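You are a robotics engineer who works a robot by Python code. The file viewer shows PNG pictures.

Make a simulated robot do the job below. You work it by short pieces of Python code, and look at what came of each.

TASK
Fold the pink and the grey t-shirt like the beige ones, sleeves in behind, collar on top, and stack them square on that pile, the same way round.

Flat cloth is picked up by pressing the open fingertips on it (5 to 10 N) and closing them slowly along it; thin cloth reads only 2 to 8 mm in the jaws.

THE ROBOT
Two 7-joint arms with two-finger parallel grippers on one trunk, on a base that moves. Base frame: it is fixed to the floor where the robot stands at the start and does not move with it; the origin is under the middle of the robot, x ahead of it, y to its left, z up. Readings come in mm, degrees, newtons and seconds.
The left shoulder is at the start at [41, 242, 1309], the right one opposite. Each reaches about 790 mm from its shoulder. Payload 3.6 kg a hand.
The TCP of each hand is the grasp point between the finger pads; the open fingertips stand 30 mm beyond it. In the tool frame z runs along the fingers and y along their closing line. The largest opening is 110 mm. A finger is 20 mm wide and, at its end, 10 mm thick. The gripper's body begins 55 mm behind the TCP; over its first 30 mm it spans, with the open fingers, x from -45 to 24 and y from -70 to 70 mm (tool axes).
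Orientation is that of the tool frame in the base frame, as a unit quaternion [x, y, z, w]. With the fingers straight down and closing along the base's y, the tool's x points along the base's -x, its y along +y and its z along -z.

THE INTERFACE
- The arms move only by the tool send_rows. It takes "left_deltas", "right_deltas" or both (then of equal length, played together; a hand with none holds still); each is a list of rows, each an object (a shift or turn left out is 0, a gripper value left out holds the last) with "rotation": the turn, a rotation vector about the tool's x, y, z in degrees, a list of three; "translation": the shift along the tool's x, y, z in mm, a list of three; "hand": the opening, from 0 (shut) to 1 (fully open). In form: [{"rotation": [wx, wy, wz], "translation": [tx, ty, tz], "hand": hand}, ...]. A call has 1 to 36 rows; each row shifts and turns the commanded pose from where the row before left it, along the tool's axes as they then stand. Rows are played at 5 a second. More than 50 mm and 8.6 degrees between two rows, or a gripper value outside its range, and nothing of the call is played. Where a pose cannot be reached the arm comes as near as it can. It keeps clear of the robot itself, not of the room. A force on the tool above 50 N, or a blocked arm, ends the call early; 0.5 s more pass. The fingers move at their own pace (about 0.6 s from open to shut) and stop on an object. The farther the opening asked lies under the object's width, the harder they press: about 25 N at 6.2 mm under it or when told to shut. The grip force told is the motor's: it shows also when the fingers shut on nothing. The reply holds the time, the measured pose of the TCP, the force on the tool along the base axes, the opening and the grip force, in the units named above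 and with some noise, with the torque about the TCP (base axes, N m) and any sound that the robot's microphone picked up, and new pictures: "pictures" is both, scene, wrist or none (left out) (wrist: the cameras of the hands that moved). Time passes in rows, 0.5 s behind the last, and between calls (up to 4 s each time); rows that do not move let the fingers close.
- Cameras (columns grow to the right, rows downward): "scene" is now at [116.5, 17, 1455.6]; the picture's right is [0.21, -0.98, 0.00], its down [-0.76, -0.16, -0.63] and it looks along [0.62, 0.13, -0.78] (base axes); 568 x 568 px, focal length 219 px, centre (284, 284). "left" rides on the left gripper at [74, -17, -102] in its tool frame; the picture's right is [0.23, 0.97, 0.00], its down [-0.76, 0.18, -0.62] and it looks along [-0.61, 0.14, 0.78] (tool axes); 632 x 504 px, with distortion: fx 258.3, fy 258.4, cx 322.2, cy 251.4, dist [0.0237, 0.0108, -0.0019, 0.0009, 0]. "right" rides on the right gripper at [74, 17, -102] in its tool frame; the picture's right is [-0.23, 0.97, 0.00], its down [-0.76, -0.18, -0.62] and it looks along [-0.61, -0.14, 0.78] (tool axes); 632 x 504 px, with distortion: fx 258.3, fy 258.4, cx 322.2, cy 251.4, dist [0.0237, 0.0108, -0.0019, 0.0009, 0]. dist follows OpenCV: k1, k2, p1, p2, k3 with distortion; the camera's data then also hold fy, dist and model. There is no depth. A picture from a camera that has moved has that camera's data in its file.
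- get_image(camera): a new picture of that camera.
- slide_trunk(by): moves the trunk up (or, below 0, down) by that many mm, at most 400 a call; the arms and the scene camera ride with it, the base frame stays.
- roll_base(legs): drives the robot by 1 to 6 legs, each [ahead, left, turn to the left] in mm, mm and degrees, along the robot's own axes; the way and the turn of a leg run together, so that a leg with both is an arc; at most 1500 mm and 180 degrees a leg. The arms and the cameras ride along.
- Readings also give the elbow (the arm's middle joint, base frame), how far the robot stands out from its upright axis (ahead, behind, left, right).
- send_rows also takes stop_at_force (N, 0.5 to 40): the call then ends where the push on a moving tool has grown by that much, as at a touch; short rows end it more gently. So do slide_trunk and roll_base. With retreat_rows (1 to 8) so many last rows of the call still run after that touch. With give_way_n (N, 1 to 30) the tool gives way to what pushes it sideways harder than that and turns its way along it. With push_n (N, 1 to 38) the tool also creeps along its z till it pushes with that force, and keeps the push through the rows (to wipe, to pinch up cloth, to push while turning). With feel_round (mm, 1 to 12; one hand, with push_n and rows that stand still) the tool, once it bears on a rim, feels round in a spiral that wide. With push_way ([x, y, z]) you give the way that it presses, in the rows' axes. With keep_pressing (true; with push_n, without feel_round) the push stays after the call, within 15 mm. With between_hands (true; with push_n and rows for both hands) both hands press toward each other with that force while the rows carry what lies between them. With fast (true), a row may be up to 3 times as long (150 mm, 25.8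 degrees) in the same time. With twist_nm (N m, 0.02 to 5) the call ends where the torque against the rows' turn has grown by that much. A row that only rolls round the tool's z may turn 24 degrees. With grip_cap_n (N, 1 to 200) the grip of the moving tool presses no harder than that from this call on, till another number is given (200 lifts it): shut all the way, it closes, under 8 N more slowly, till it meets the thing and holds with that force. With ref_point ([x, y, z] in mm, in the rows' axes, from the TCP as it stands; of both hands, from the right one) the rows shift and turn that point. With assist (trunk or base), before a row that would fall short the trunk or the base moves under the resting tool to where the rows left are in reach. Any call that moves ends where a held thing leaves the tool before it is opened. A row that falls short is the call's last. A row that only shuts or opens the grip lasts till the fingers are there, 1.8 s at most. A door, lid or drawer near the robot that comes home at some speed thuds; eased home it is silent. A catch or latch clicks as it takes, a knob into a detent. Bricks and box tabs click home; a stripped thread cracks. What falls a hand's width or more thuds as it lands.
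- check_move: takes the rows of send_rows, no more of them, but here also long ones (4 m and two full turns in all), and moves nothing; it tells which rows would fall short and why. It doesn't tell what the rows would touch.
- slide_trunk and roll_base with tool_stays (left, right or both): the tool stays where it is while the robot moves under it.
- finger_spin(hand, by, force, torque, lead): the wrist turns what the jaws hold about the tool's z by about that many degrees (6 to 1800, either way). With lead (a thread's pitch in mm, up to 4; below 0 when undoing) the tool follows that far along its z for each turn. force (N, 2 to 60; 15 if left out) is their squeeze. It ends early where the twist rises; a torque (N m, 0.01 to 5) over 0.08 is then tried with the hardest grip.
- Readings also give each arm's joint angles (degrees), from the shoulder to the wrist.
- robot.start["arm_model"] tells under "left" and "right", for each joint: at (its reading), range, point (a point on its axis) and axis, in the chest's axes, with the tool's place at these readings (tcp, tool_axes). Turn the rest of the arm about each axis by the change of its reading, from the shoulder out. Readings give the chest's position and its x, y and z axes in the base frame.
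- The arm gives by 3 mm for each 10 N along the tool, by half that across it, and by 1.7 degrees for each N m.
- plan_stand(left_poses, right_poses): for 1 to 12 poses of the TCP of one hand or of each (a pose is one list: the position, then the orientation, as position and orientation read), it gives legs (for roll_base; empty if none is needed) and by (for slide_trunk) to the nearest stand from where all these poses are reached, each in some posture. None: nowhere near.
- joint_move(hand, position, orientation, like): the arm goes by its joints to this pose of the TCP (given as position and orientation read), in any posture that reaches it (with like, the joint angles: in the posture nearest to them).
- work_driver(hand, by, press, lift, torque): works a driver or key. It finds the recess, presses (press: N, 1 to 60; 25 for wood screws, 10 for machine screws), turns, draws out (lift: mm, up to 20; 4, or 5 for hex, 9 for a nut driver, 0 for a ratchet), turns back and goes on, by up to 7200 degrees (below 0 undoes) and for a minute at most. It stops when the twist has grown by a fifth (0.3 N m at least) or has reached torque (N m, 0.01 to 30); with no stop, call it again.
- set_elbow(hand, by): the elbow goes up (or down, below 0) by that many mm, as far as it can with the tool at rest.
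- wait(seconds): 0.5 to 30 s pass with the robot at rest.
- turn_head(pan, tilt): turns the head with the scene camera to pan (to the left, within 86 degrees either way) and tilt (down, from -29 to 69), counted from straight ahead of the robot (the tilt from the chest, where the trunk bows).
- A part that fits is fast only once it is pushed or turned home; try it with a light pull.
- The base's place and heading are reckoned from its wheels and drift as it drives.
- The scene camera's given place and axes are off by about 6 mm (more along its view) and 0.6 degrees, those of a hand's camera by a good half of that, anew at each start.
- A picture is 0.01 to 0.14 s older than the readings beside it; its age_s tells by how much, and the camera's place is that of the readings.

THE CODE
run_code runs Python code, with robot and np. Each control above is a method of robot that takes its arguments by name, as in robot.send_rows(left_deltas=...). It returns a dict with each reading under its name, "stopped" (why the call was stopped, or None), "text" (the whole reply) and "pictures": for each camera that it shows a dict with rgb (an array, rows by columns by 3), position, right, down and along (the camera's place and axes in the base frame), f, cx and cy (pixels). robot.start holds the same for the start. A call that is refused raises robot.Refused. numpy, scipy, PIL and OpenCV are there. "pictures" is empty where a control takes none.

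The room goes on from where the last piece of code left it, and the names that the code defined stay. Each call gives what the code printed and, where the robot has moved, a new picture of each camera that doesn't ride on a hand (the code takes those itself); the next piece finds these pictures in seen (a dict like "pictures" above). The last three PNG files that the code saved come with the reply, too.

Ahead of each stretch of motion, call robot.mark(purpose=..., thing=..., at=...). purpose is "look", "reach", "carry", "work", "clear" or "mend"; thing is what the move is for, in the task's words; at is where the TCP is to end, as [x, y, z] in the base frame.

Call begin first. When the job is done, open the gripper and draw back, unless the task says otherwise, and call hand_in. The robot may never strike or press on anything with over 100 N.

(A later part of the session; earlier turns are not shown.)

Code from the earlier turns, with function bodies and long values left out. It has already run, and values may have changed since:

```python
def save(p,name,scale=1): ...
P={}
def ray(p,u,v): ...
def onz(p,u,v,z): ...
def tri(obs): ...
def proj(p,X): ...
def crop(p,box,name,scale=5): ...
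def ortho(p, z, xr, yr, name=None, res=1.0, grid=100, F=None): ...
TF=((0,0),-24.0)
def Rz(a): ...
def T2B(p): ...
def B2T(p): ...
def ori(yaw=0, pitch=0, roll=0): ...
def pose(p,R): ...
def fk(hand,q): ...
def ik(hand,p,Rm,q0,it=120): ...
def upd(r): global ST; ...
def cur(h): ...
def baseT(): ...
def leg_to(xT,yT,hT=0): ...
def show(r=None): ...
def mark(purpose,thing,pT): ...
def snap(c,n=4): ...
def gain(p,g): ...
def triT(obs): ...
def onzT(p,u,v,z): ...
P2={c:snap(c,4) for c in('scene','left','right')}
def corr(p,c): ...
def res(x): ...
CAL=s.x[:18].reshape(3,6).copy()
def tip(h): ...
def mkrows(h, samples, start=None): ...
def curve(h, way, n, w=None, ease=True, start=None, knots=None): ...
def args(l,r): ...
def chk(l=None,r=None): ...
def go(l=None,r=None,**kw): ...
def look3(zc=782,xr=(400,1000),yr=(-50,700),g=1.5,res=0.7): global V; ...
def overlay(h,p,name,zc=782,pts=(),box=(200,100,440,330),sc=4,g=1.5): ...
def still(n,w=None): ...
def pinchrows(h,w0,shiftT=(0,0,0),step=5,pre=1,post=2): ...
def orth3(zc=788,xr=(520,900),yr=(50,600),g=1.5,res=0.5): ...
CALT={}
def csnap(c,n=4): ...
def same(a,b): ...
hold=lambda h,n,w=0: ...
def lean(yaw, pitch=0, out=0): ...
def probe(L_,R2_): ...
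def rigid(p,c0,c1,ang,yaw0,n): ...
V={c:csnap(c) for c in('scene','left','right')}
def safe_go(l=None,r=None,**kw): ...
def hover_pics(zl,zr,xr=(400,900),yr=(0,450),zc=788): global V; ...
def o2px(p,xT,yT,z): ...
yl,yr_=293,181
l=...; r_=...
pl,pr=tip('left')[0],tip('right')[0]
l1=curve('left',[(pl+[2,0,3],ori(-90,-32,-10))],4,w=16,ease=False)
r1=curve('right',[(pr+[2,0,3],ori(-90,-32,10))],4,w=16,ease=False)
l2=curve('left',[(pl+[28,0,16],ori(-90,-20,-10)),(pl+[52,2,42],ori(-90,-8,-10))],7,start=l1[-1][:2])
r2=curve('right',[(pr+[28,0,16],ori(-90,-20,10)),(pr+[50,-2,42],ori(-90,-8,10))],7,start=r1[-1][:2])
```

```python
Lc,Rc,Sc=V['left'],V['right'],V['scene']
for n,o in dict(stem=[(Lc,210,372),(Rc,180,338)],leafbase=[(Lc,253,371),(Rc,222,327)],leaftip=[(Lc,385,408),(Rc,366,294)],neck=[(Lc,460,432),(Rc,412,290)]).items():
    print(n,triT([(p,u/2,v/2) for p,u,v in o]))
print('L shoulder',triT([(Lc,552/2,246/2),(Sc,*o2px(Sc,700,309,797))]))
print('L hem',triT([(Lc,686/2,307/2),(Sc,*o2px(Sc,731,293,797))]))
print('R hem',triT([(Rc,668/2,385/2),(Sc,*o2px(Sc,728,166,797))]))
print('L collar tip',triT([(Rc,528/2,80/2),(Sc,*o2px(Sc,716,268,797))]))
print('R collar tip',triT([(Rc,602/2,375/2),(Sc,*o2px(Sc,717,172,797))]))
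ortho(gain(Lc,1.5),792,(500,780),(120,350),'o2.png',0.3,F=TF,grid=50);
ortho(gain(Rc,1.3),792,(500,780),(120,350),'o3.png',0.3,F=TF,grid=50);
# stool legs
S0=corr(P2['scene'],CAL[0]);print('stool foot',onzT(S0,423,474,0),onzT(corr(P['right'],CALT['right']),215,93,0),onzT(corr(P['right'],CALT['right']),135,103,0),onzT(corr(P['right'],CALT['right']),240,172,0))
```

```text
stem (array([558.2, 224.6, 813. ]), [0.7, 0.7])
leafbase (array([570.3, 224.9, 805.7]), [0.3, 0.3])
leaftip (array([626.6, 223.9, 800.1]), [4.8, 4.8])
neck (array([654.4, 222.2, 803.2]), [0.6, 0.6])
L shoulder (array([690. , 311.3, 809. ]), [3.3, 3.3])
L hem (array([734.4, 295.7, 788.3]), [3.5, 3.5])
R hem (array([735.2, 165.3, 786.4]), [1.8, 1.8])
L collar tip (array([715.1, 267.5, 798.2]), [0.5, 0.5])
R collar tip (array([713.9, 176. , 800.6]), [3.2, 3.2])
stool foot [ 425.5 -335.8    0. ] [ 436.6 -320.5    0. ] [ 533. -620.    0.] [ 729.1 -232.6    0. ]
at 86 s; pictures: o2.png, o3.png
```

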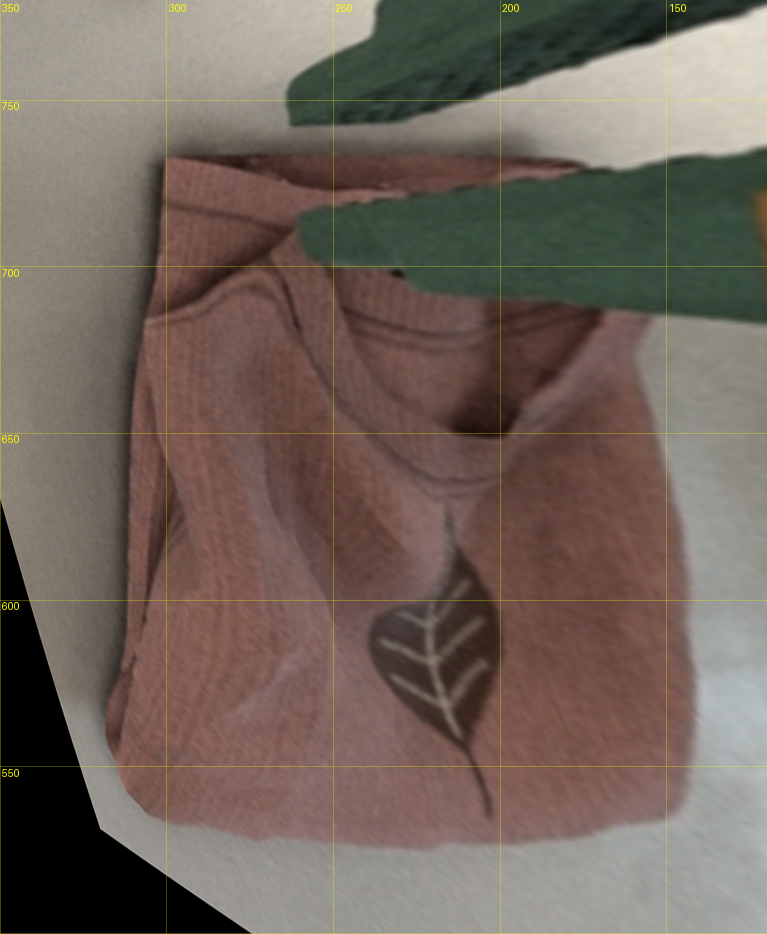

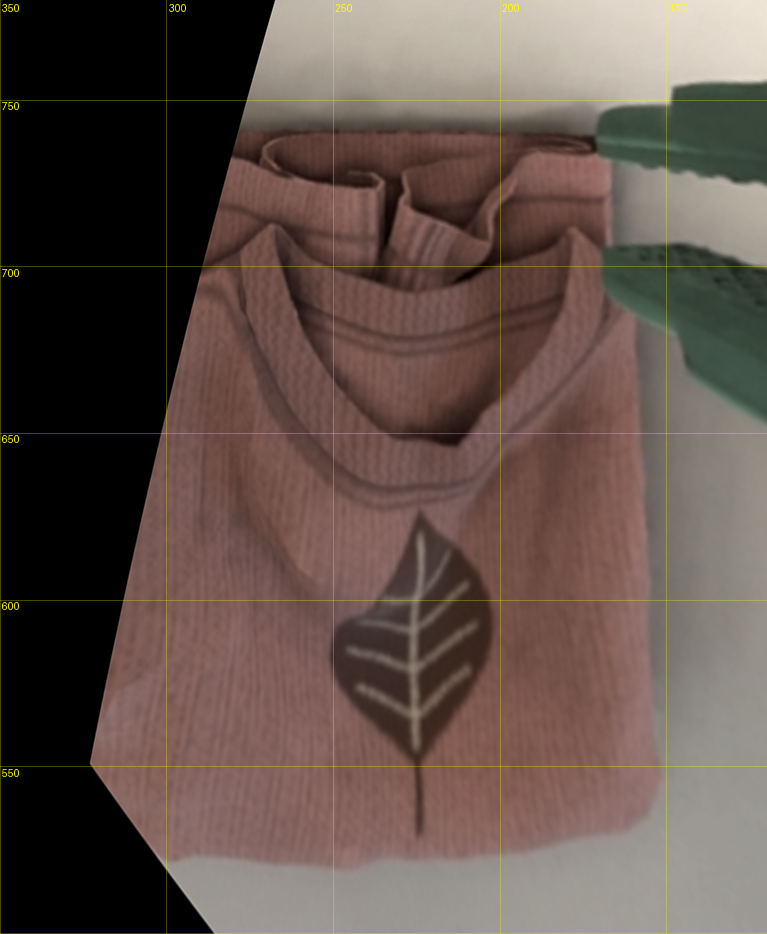

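```python
mark('reach','pink t-shirt',[660,290,816])
l=curve('left',[([680,287,835],ori(-90,-2,-10)),([661,285,812],ori(-90,0,-10)),([660,285,792],ori(-90,0,-10))],8,w=(16,46))
r_=curve('right',[([684,180,838],ori(-90,-2,10)),([663,181,815],ori(-90,0,10)),([662,181,795],ori(-90,0,10))],8,w=(16,46))
if safe_go(l,r_):
    r=upd(robot.send_rows(left_deltas=still(6),right_deltas=still(6),push_n=8));show(r)
    hover_pics(785,787,zc=797)
```

```text
stopped: None
left joints allow a turn about the tool's z of: [170.0, -160.0] | right joints allow a turn about the tool's z of: [240.0, -130.0]
left [659.3 290.  821.8] z [-0.   -0.18 -0.98] y [ 1.    0.01 -0.  ] F [0.9 0.3 1. ] w 46.1 g 0.0 q [ 66  18 -79  88  92 -95   6] el [ 528.  581. 1030.]
right [661.5 175.3 824.2] z [ 0.    0.18 -0.98] y [ 1. -0.  0.] F [-0.4 -0.4  1.5] w 46.1 g 0.0 q [  87   29 -107   95 -118   70  -42] el [ 540.  -98. 1122.]
t 87.7 base [196. 270.] -0.4 chest [ 244.  272. 1190.] bow 8.3 [-303.0, 460.0]
stopped: None
left joints allow a turn about the tool's z of: [170.0, -160.0] | right joints allow a turn about the tool's z of: [240.0, -130.0]
left [659.4 288.9 816.4] z [-0.01 -0.18 -0.98] y [ 1.    0.   -0.01] F [0.5 0.7 5. ] w 46.1 g 0.0 q [ 66  18 -79  87  92 -94   6] el [ 527.  578. 1027.]
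right [661.6 176.1 819.6] z [ 0.    0.18 -0.98] y [ 1. -0.  0.] F [-0.6 -2.   7. ] w 46.1 g 0.0 q [  86   28 -107   94 -118   69  -42] el [ 541.  -95. 1119.]
t 89.1 base [196. 270.] -0.4 chest [ 244.  272. 1190.] bow 8.3 [-303.0, 460.0]
at 89 s; pictures: scene, o1.png, left.png, right.png
```

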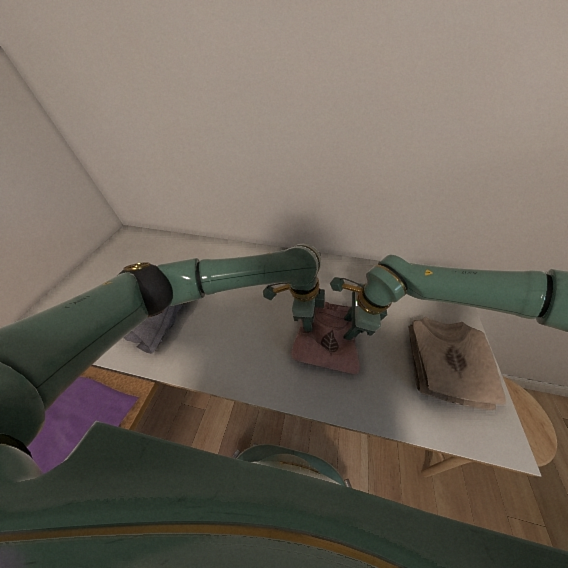

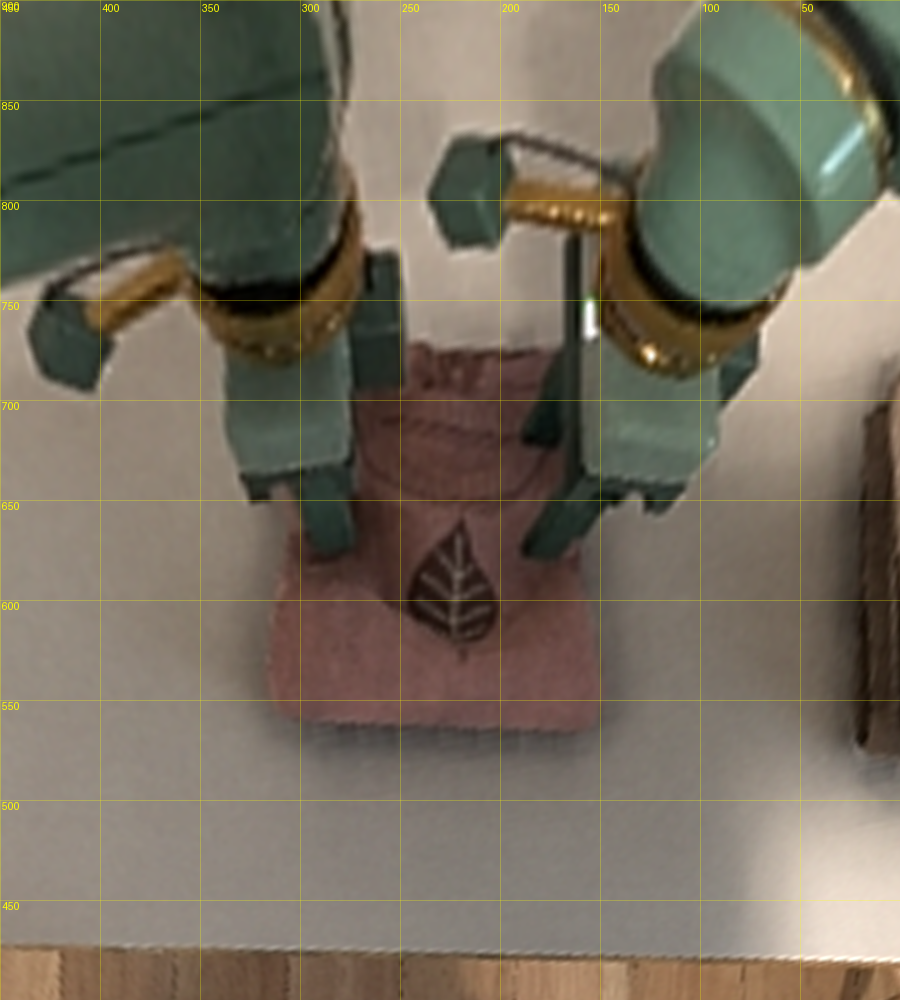

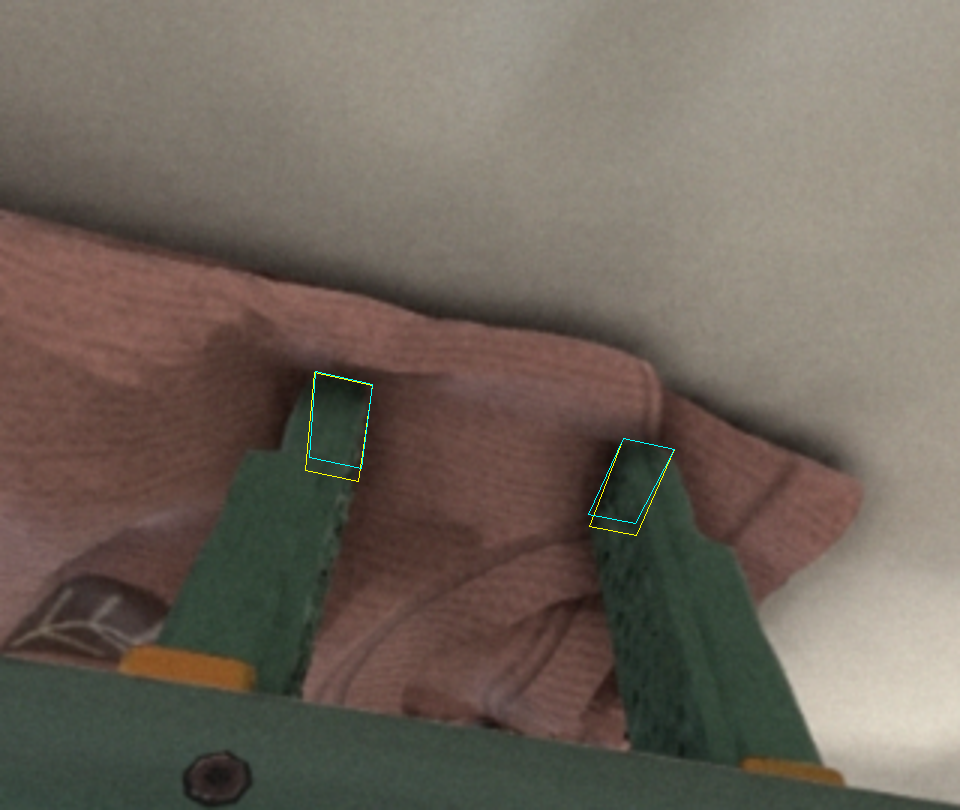

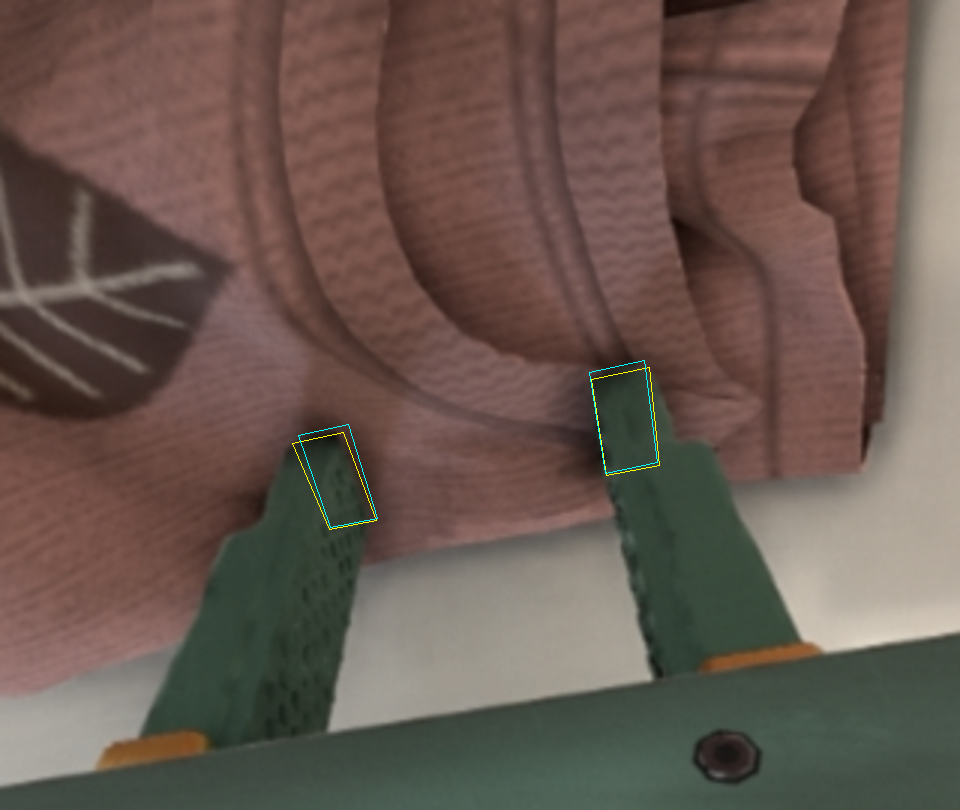

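```python
mark('work','pink t-shirt',[660,289,816])
a,b=same(pinchrows('left',46,pre=3,post=3),pinchrows('right',46,pre=3,post=3))
r=upd(robot.send_rows(left_deltas=a,right_deltas=b,push_n=8));show(r)
look3(zc=797,xr=(400,900),yr=(0,450),res=0.5)
```

```text
stopped: None
left joints allow a turn about the tool's z of: [170.0, -160.0] | right joints allow a turn about the tool's z of: [240.0, -130.0]
left [659.  287.7 815.4] z [ 0.   -0.18 -0.98] y [1. 0. 0.] F [ 0.  -0.3  8.4] w 8.6 g 11.9 q [ 66  18 -79  87  91 -94   6] el [ 526.  578. 1026.]
right [662.1 176.2 819.5] z [ 0.    0.17 -0.98] y [ 1. -0.  0.] F [-0.1 -1.   8. ] w 6.5 g 12.4 q [  86   28 -107   94 -118   69  -42] el [ 541.  -94. 1119.]
t 97.2 base [196. 270.] -0.4 chest [ 244.  272. 1190.] bow 8.3 [-303.0, 460.0]
at 97 s; pictures: scene, o1.png, left.png, right.png
```

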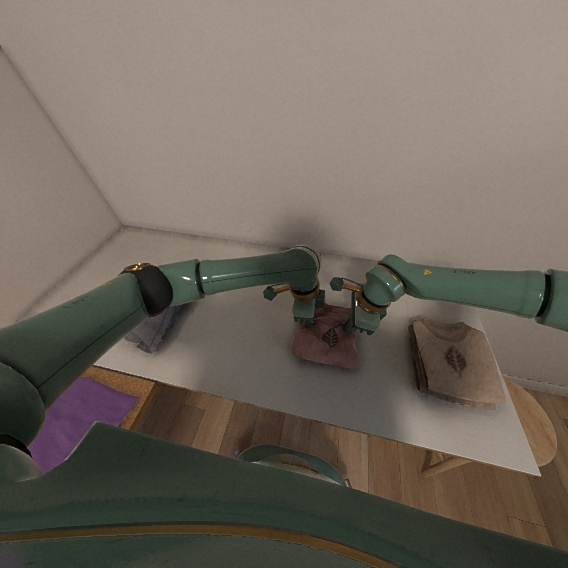

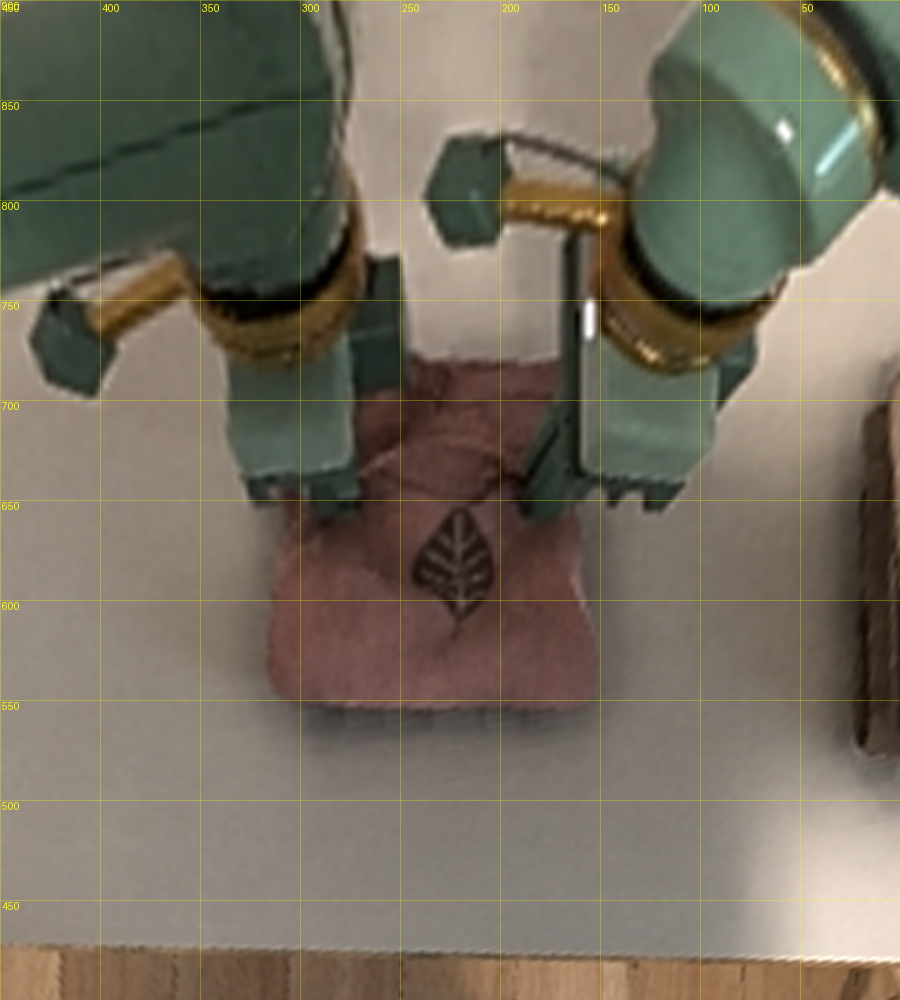

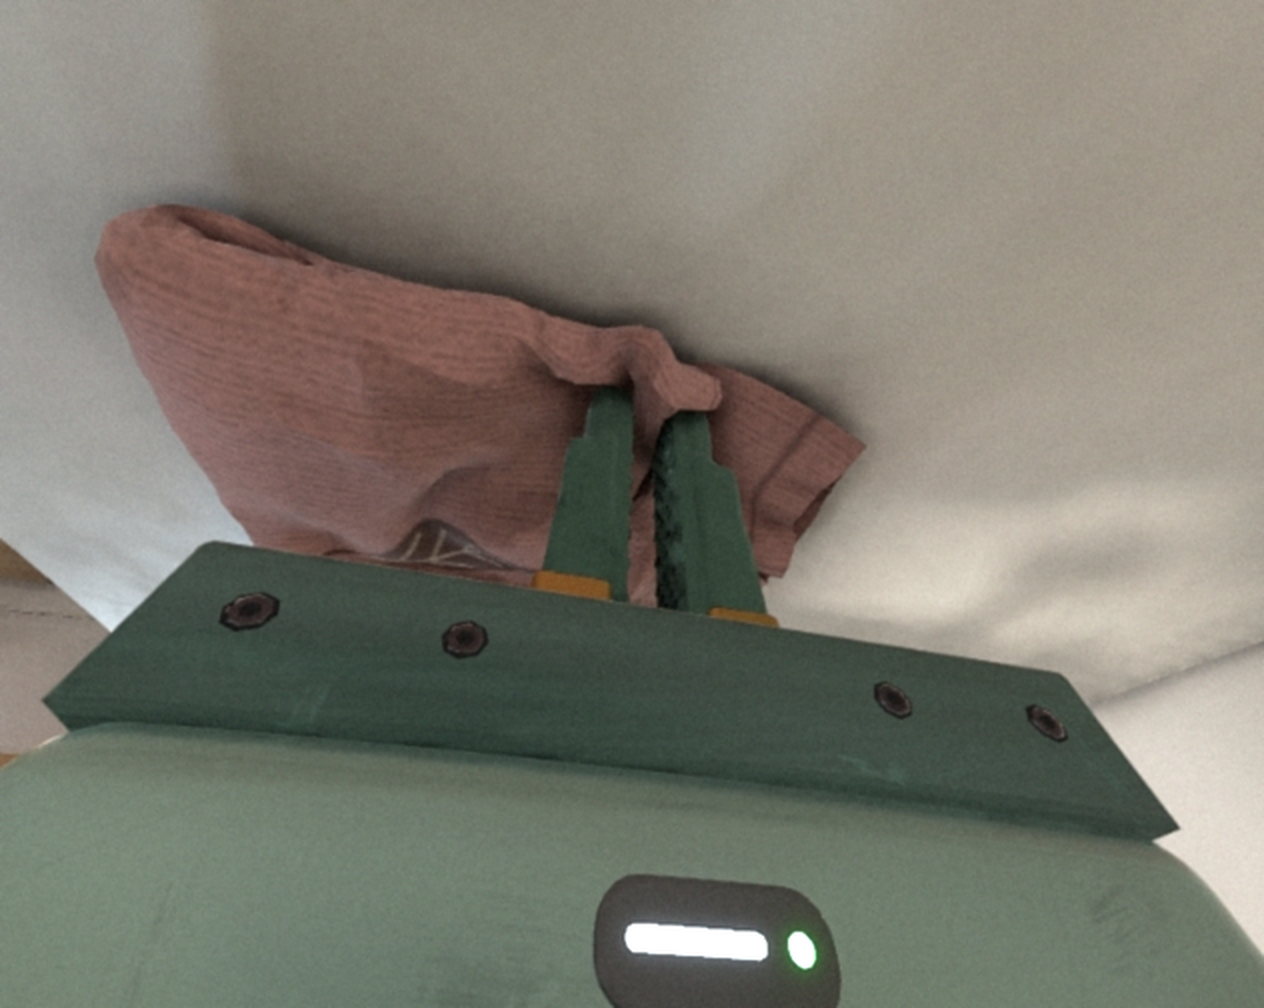

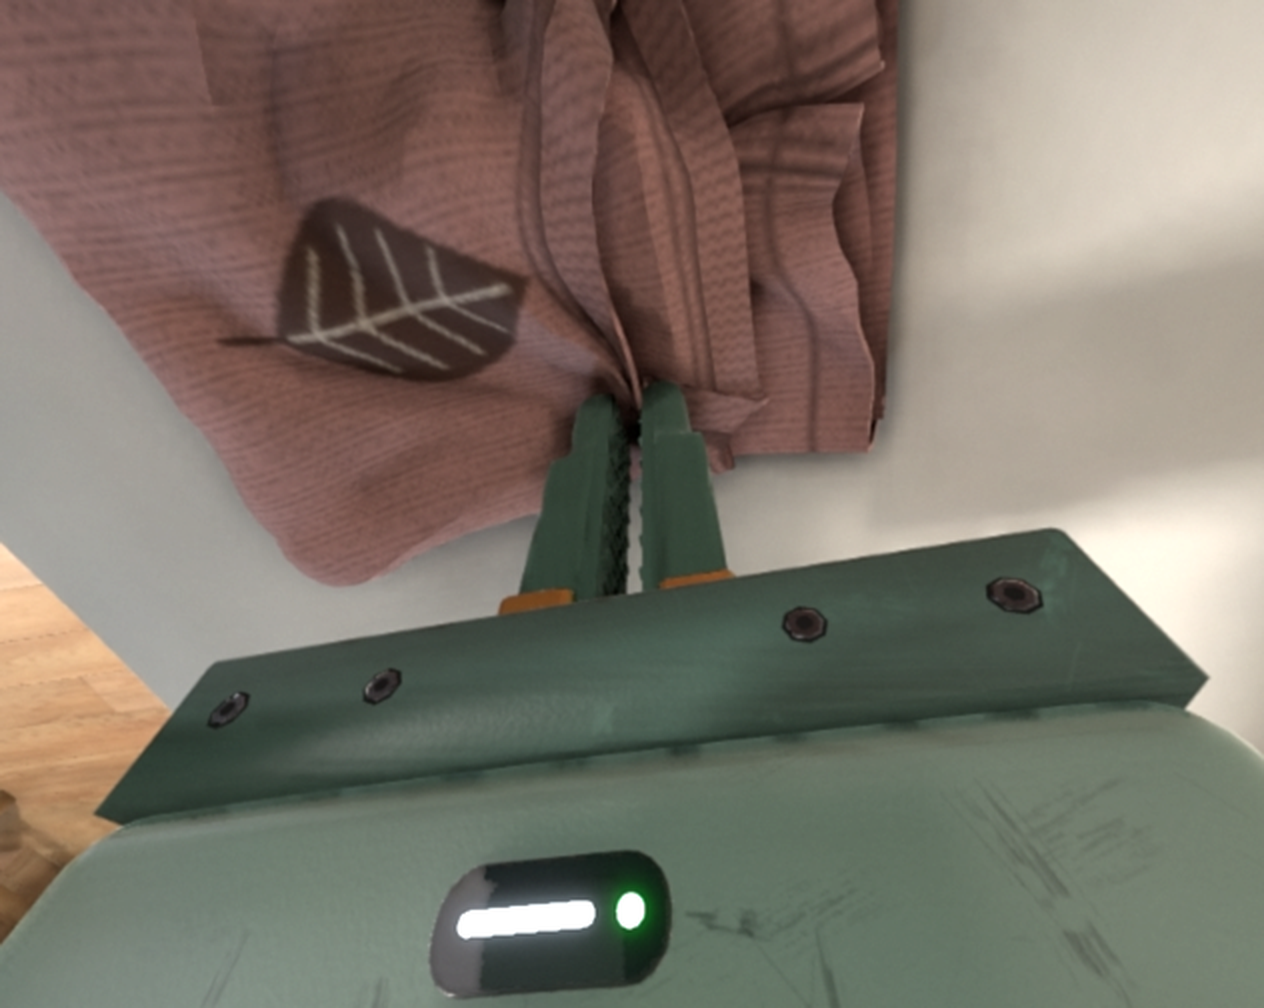

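```python
mark('carry','pink t-shirt',[655,289,870])
pl,pr=tip('left')[0],tip('right')[0]
l=curve('left',[(pl+[-4,0,50],ori(-90,0,-10))],6,w=0)
r_=curve('right',[(pr+[-4,0,50],ori(-90,0,10))],6,w=0)
if safe_go(l,r_): look3(zc=797,xr=(400,900),yr=(0,450),res=0.5)
```

```text
stopped: None
left joints allow a turn about the tool's z of: [180.0, -160.0] | right joints allow a turn about the tool's z of: [240.0, -130.0]
left [655.2 288.5 862.7] z [-0.   -0.17 -0.99] y [ 1. -0. -0.] F [ 0.4 -0.4 -0.2] w 7.6 g 9.3 q [  71   19  -80   93   98 -100   12] el [ 539.  586. 1052.]
right [657.7 175.8 866.6] z [ 0.    0.17 -0.98] y [ 1. -0.  0.] F [-0.4 -0.3 -0.2] w 3.6 g 24.9 q [  92   30 -106  100 -116   74  -41] el [ 542. -106. 1147.]
t 99.0 base [196. 270.] -0.4 chest [ 245.  272. 1190.] bow 8.3 [-303.0, 460.0]
at 100 s; pictures: scene, o1.png, left.png, right.png
```

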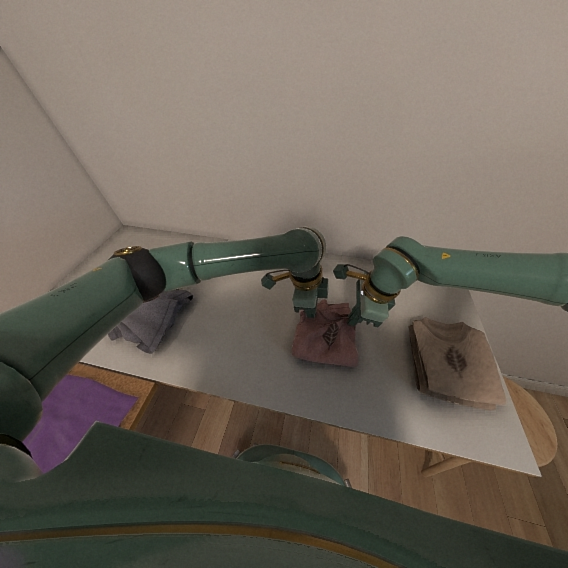

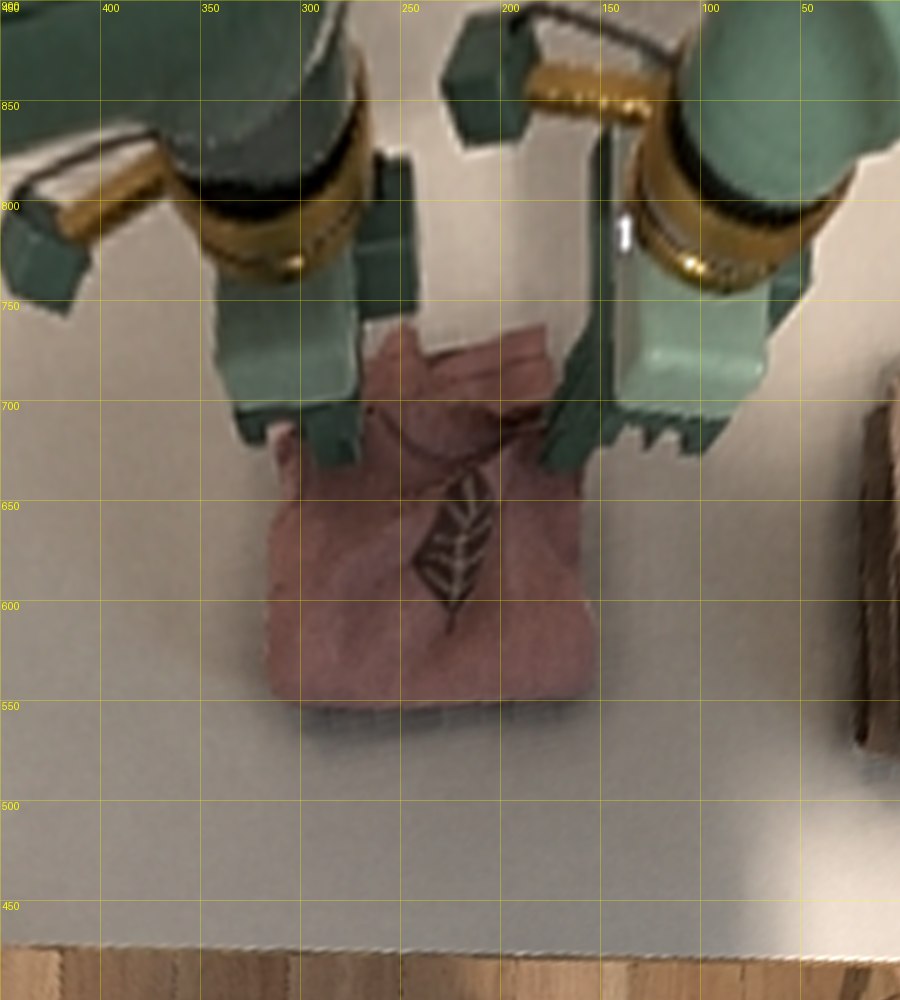

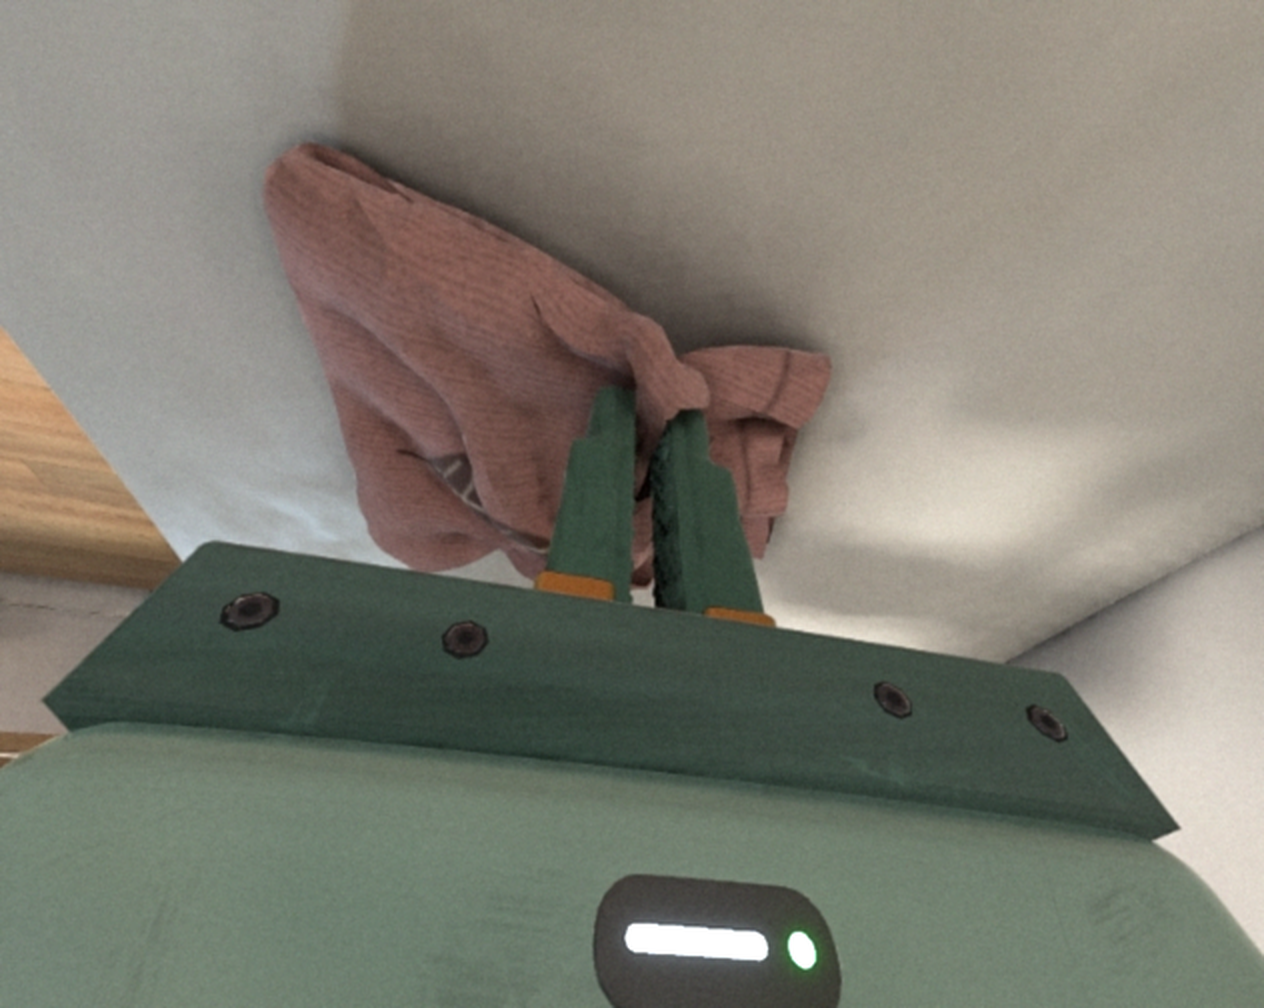

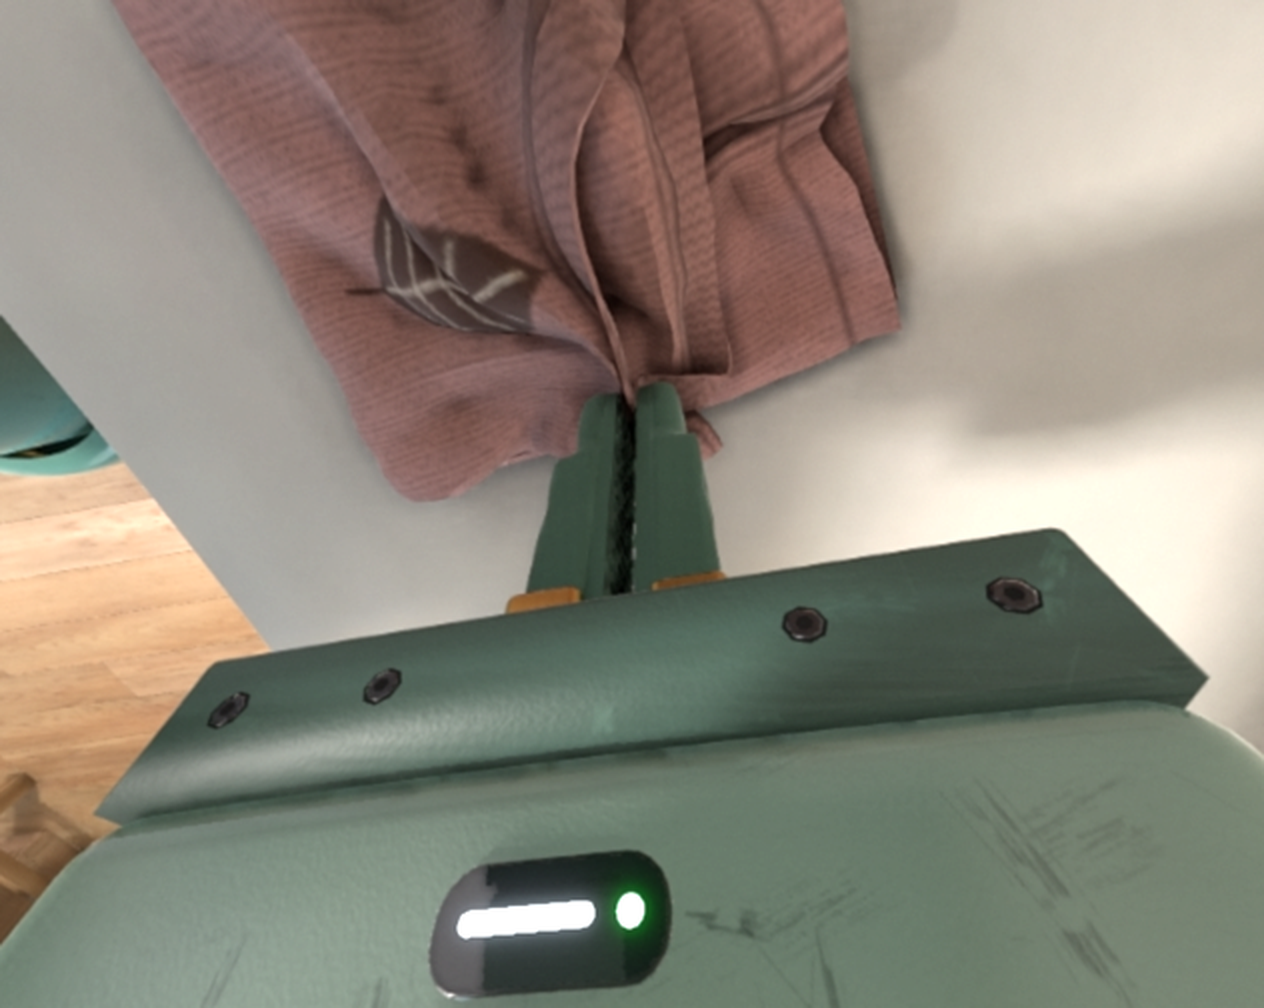

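```python
mark('mend','pink t-shirt',[655,165,850])
pl,pr=tip('left')[0],tip('right')[0]
l=curve('left',[([659,283,790],ori(-90,0,-10))],6,w=0)
r_=curve('right',[([661,180,795],ori(-90,0,10))],6,w=0)
r_+= [(r_[-1][0],r_[-1][1],w) for w in (16,32,46)]
r_+=curve('right',[([661,177,818],ori(-85,0,10)),([657,162,830],ori(-45,0,9)),([652,165,822],ori(0,0,6))],16,w=(46,56),start=r_[-1][:2],knots=[.15,.55,1])
l+=[l[-1]]*(len(r_)-len(l))
if safe_go(l,r_): hover_pics(785,786,zc=797)
```

```text
stopped: None
left joints allow a turn about the tool's z of: [170.0, -160.0] | right joints allow a turn about the tool's z of: [330.0, -50.0]
left [659.3 287.9 820.4] z [ 0.   -0.18 -0.98] y [1. 0. 0.] F [0.3 0.6 2.4] w 7.6 g 9.3 q [ 66  18 -80  88  92 -95   6] el [ 528.  579. 1030.]
right [652.2 162.1 851.3] z [-0.    0.1  -0.99] y [-0.    0.99  0.1 ] F [-0.3 -0.   0.2] w 54.7 g 0.1 q [  99   27 -118  100 -111   67 -126] el [ 550.  -92. 1176.]
t 105.4 base [196. 270.] -0.4 chest [ 244.  272. 1190.] bow 8.3 [-303.0, 460.0]
at 105 s; pictures: scene, o1.png, left.png, right.png
```

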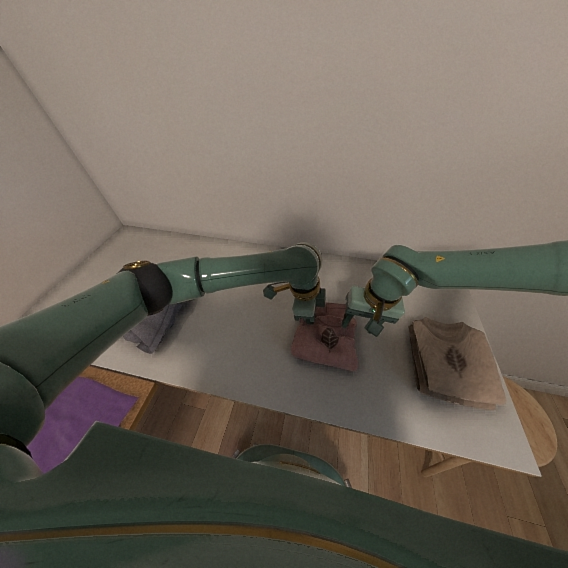

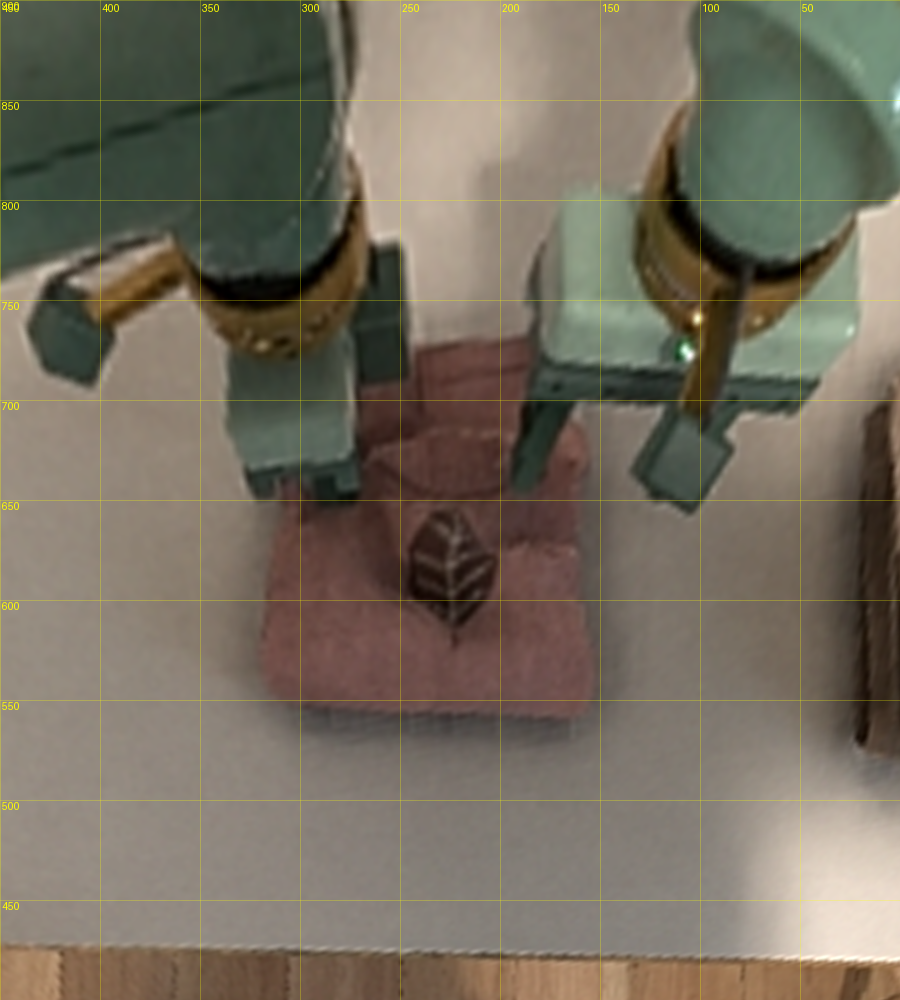

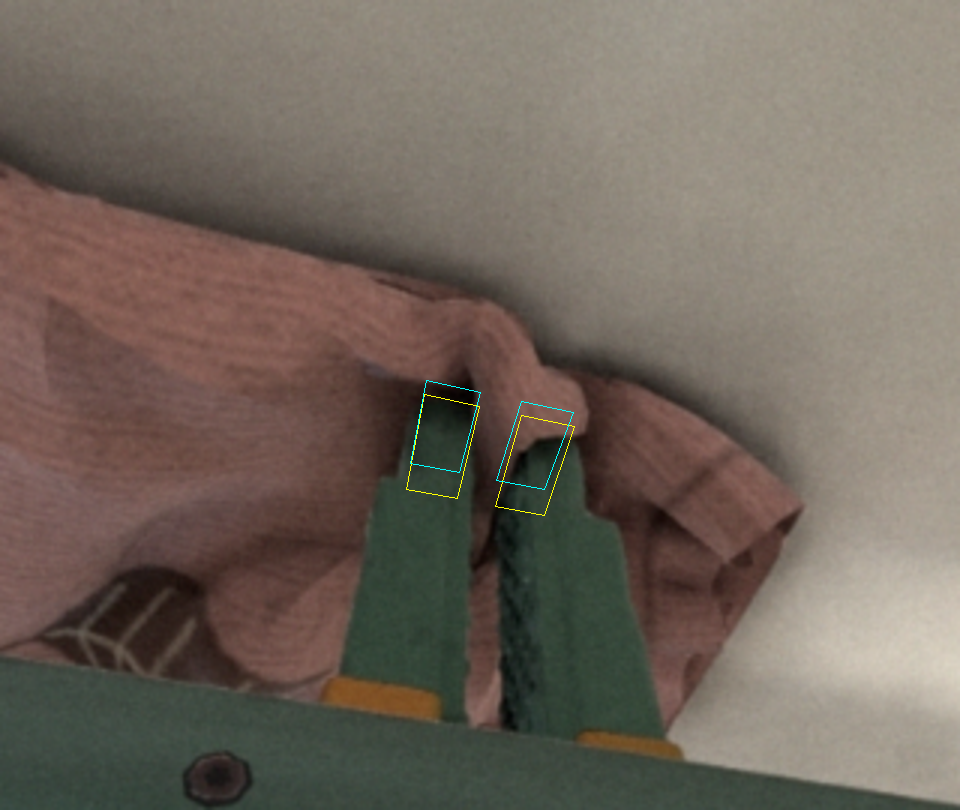

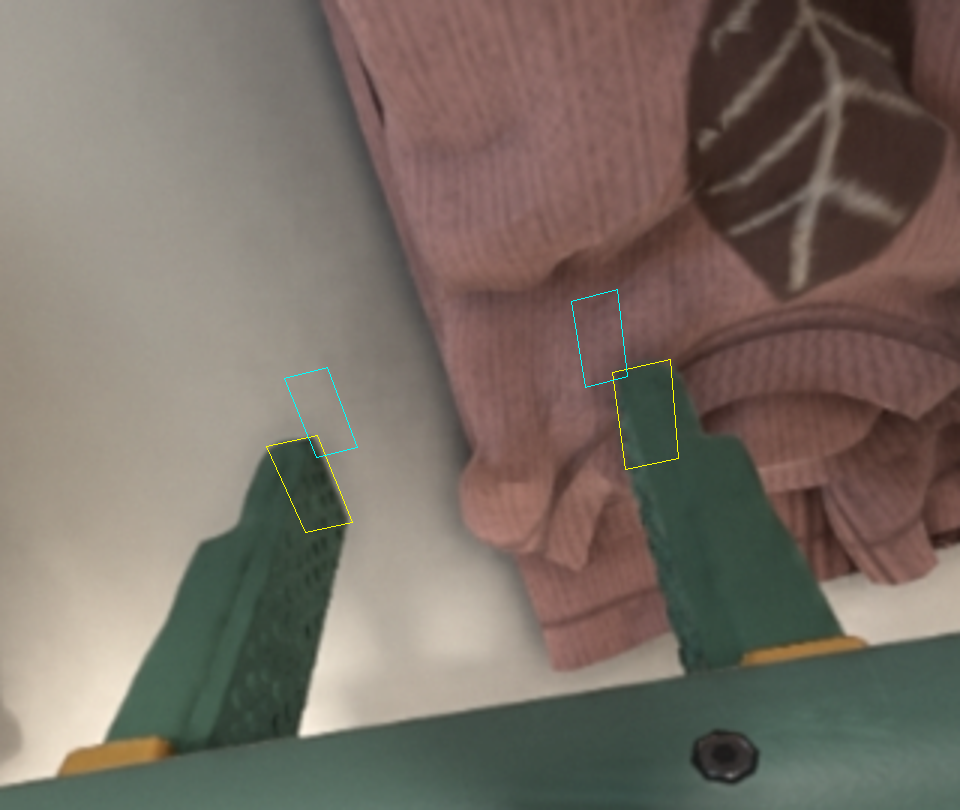

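```python
mark('mend','pink t-shirt',[652,181,816])
go(None,curve('right',[([652,176,805],ori(0,0,6)),([652,177,790],ori(0,0,6))],4,w=50))
r=upd(robot.send_rows(right_deltas=still(5),push_n=8));show(r)
pr=tip('right')[0]
n=10
r_=[(pr+np.array([0,10,-1.5])*(i+1)/n,ori(0,0,6+7*(i+1)/n),max(0,50-5*(i+1))) for i in range(n)]
r_+=[r_[-1]]*4
t=robot.check_move(**args(None,r_))['text'];print(t)
if 'every row' in t:
    go(None,r_,push_n=8)
look3(zc=797,xr=(400,900),yr=(0,450),res=0.5)
```

```text
stopped: None
right joints allow a turn about the tool's z of: [330.0, -50.0]
left [659.5 287.8 820.4] z [ 0.   -0.18 -0.98] y [1. 0. 0.] F [0.2 0.4 2.2] w 7.6 g 9.3 q [ 66  18 -80  88  92 -95   6] el [ 528.  579. 1030.]
right [652.  174.2 820. ] z [-0.    0.1  -0.99] y [-0.    0.99  0.1 ] F [-0.4 -0.3  0.9] w 50.0 g 0.4 q [  94   24 -118   96 -112   64 -125] el [ 554.  -77. 1154.]
t 106.5 base [196. 270.] -0.4 chest [ 245.  272. 1190.] bow 8.3 [-303.0, 460.0]
stopped: None
right joints allow a turn about the tool's z of: [330.0, -50.0]
left [659.2 287.7 820.4] z [ 0.   -0.18 -0.98] y [1. 0. 0.] F [0.4 0.5 2.2] w 7.6 g 9.4 q [ 66  18 -80  88  92 -95   6] el [ 528.  579. 1030.]
right [651.8 174.6 816.3] z [-0.    0.11 -0.99] y [-0.    0.99  0.11] F [-0.3 -2.2  5.8] w 49.7 g 0.0 q [  94   24 -118   95 -113   64 -125] el [ 554.  -76. 1151.]
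t 107.9 base [196. 270.] -0.4 chest [ 244.  272. 1190.] bow 8.3 [-303.0, 460.0]
every row is in reach
stopped: None
right joints allow a turn about the tool's z of: [330.0, -50.0]
left [659.  287.7 820. ] z [ 0.   -0.18 -0.98] y [1. 0. 0.] F [ 0.6 -0.8  2. ] w 7.6 g 9.0 q [ 66  18 -80  88  92 -94   6] el [ 528.  579. 1029.]
right [651.9 181.2 817.2] z [ 0.01  0.22 -0.97] y [0.   0.97 0.22] F [ 0.3 -0.2  8.5] w 7.9 g 19.2 q [  92   28 -116   96 -111   59 -126] el [ 546.  -93. 1141.]
t 110.9 base [196. 270.] -0.4 chest [ 244.  272. 1190.] bow 8.3 [-303.0, 460.0]
at 111 s; pictures: scene, o1.png, left.png, right.png
```

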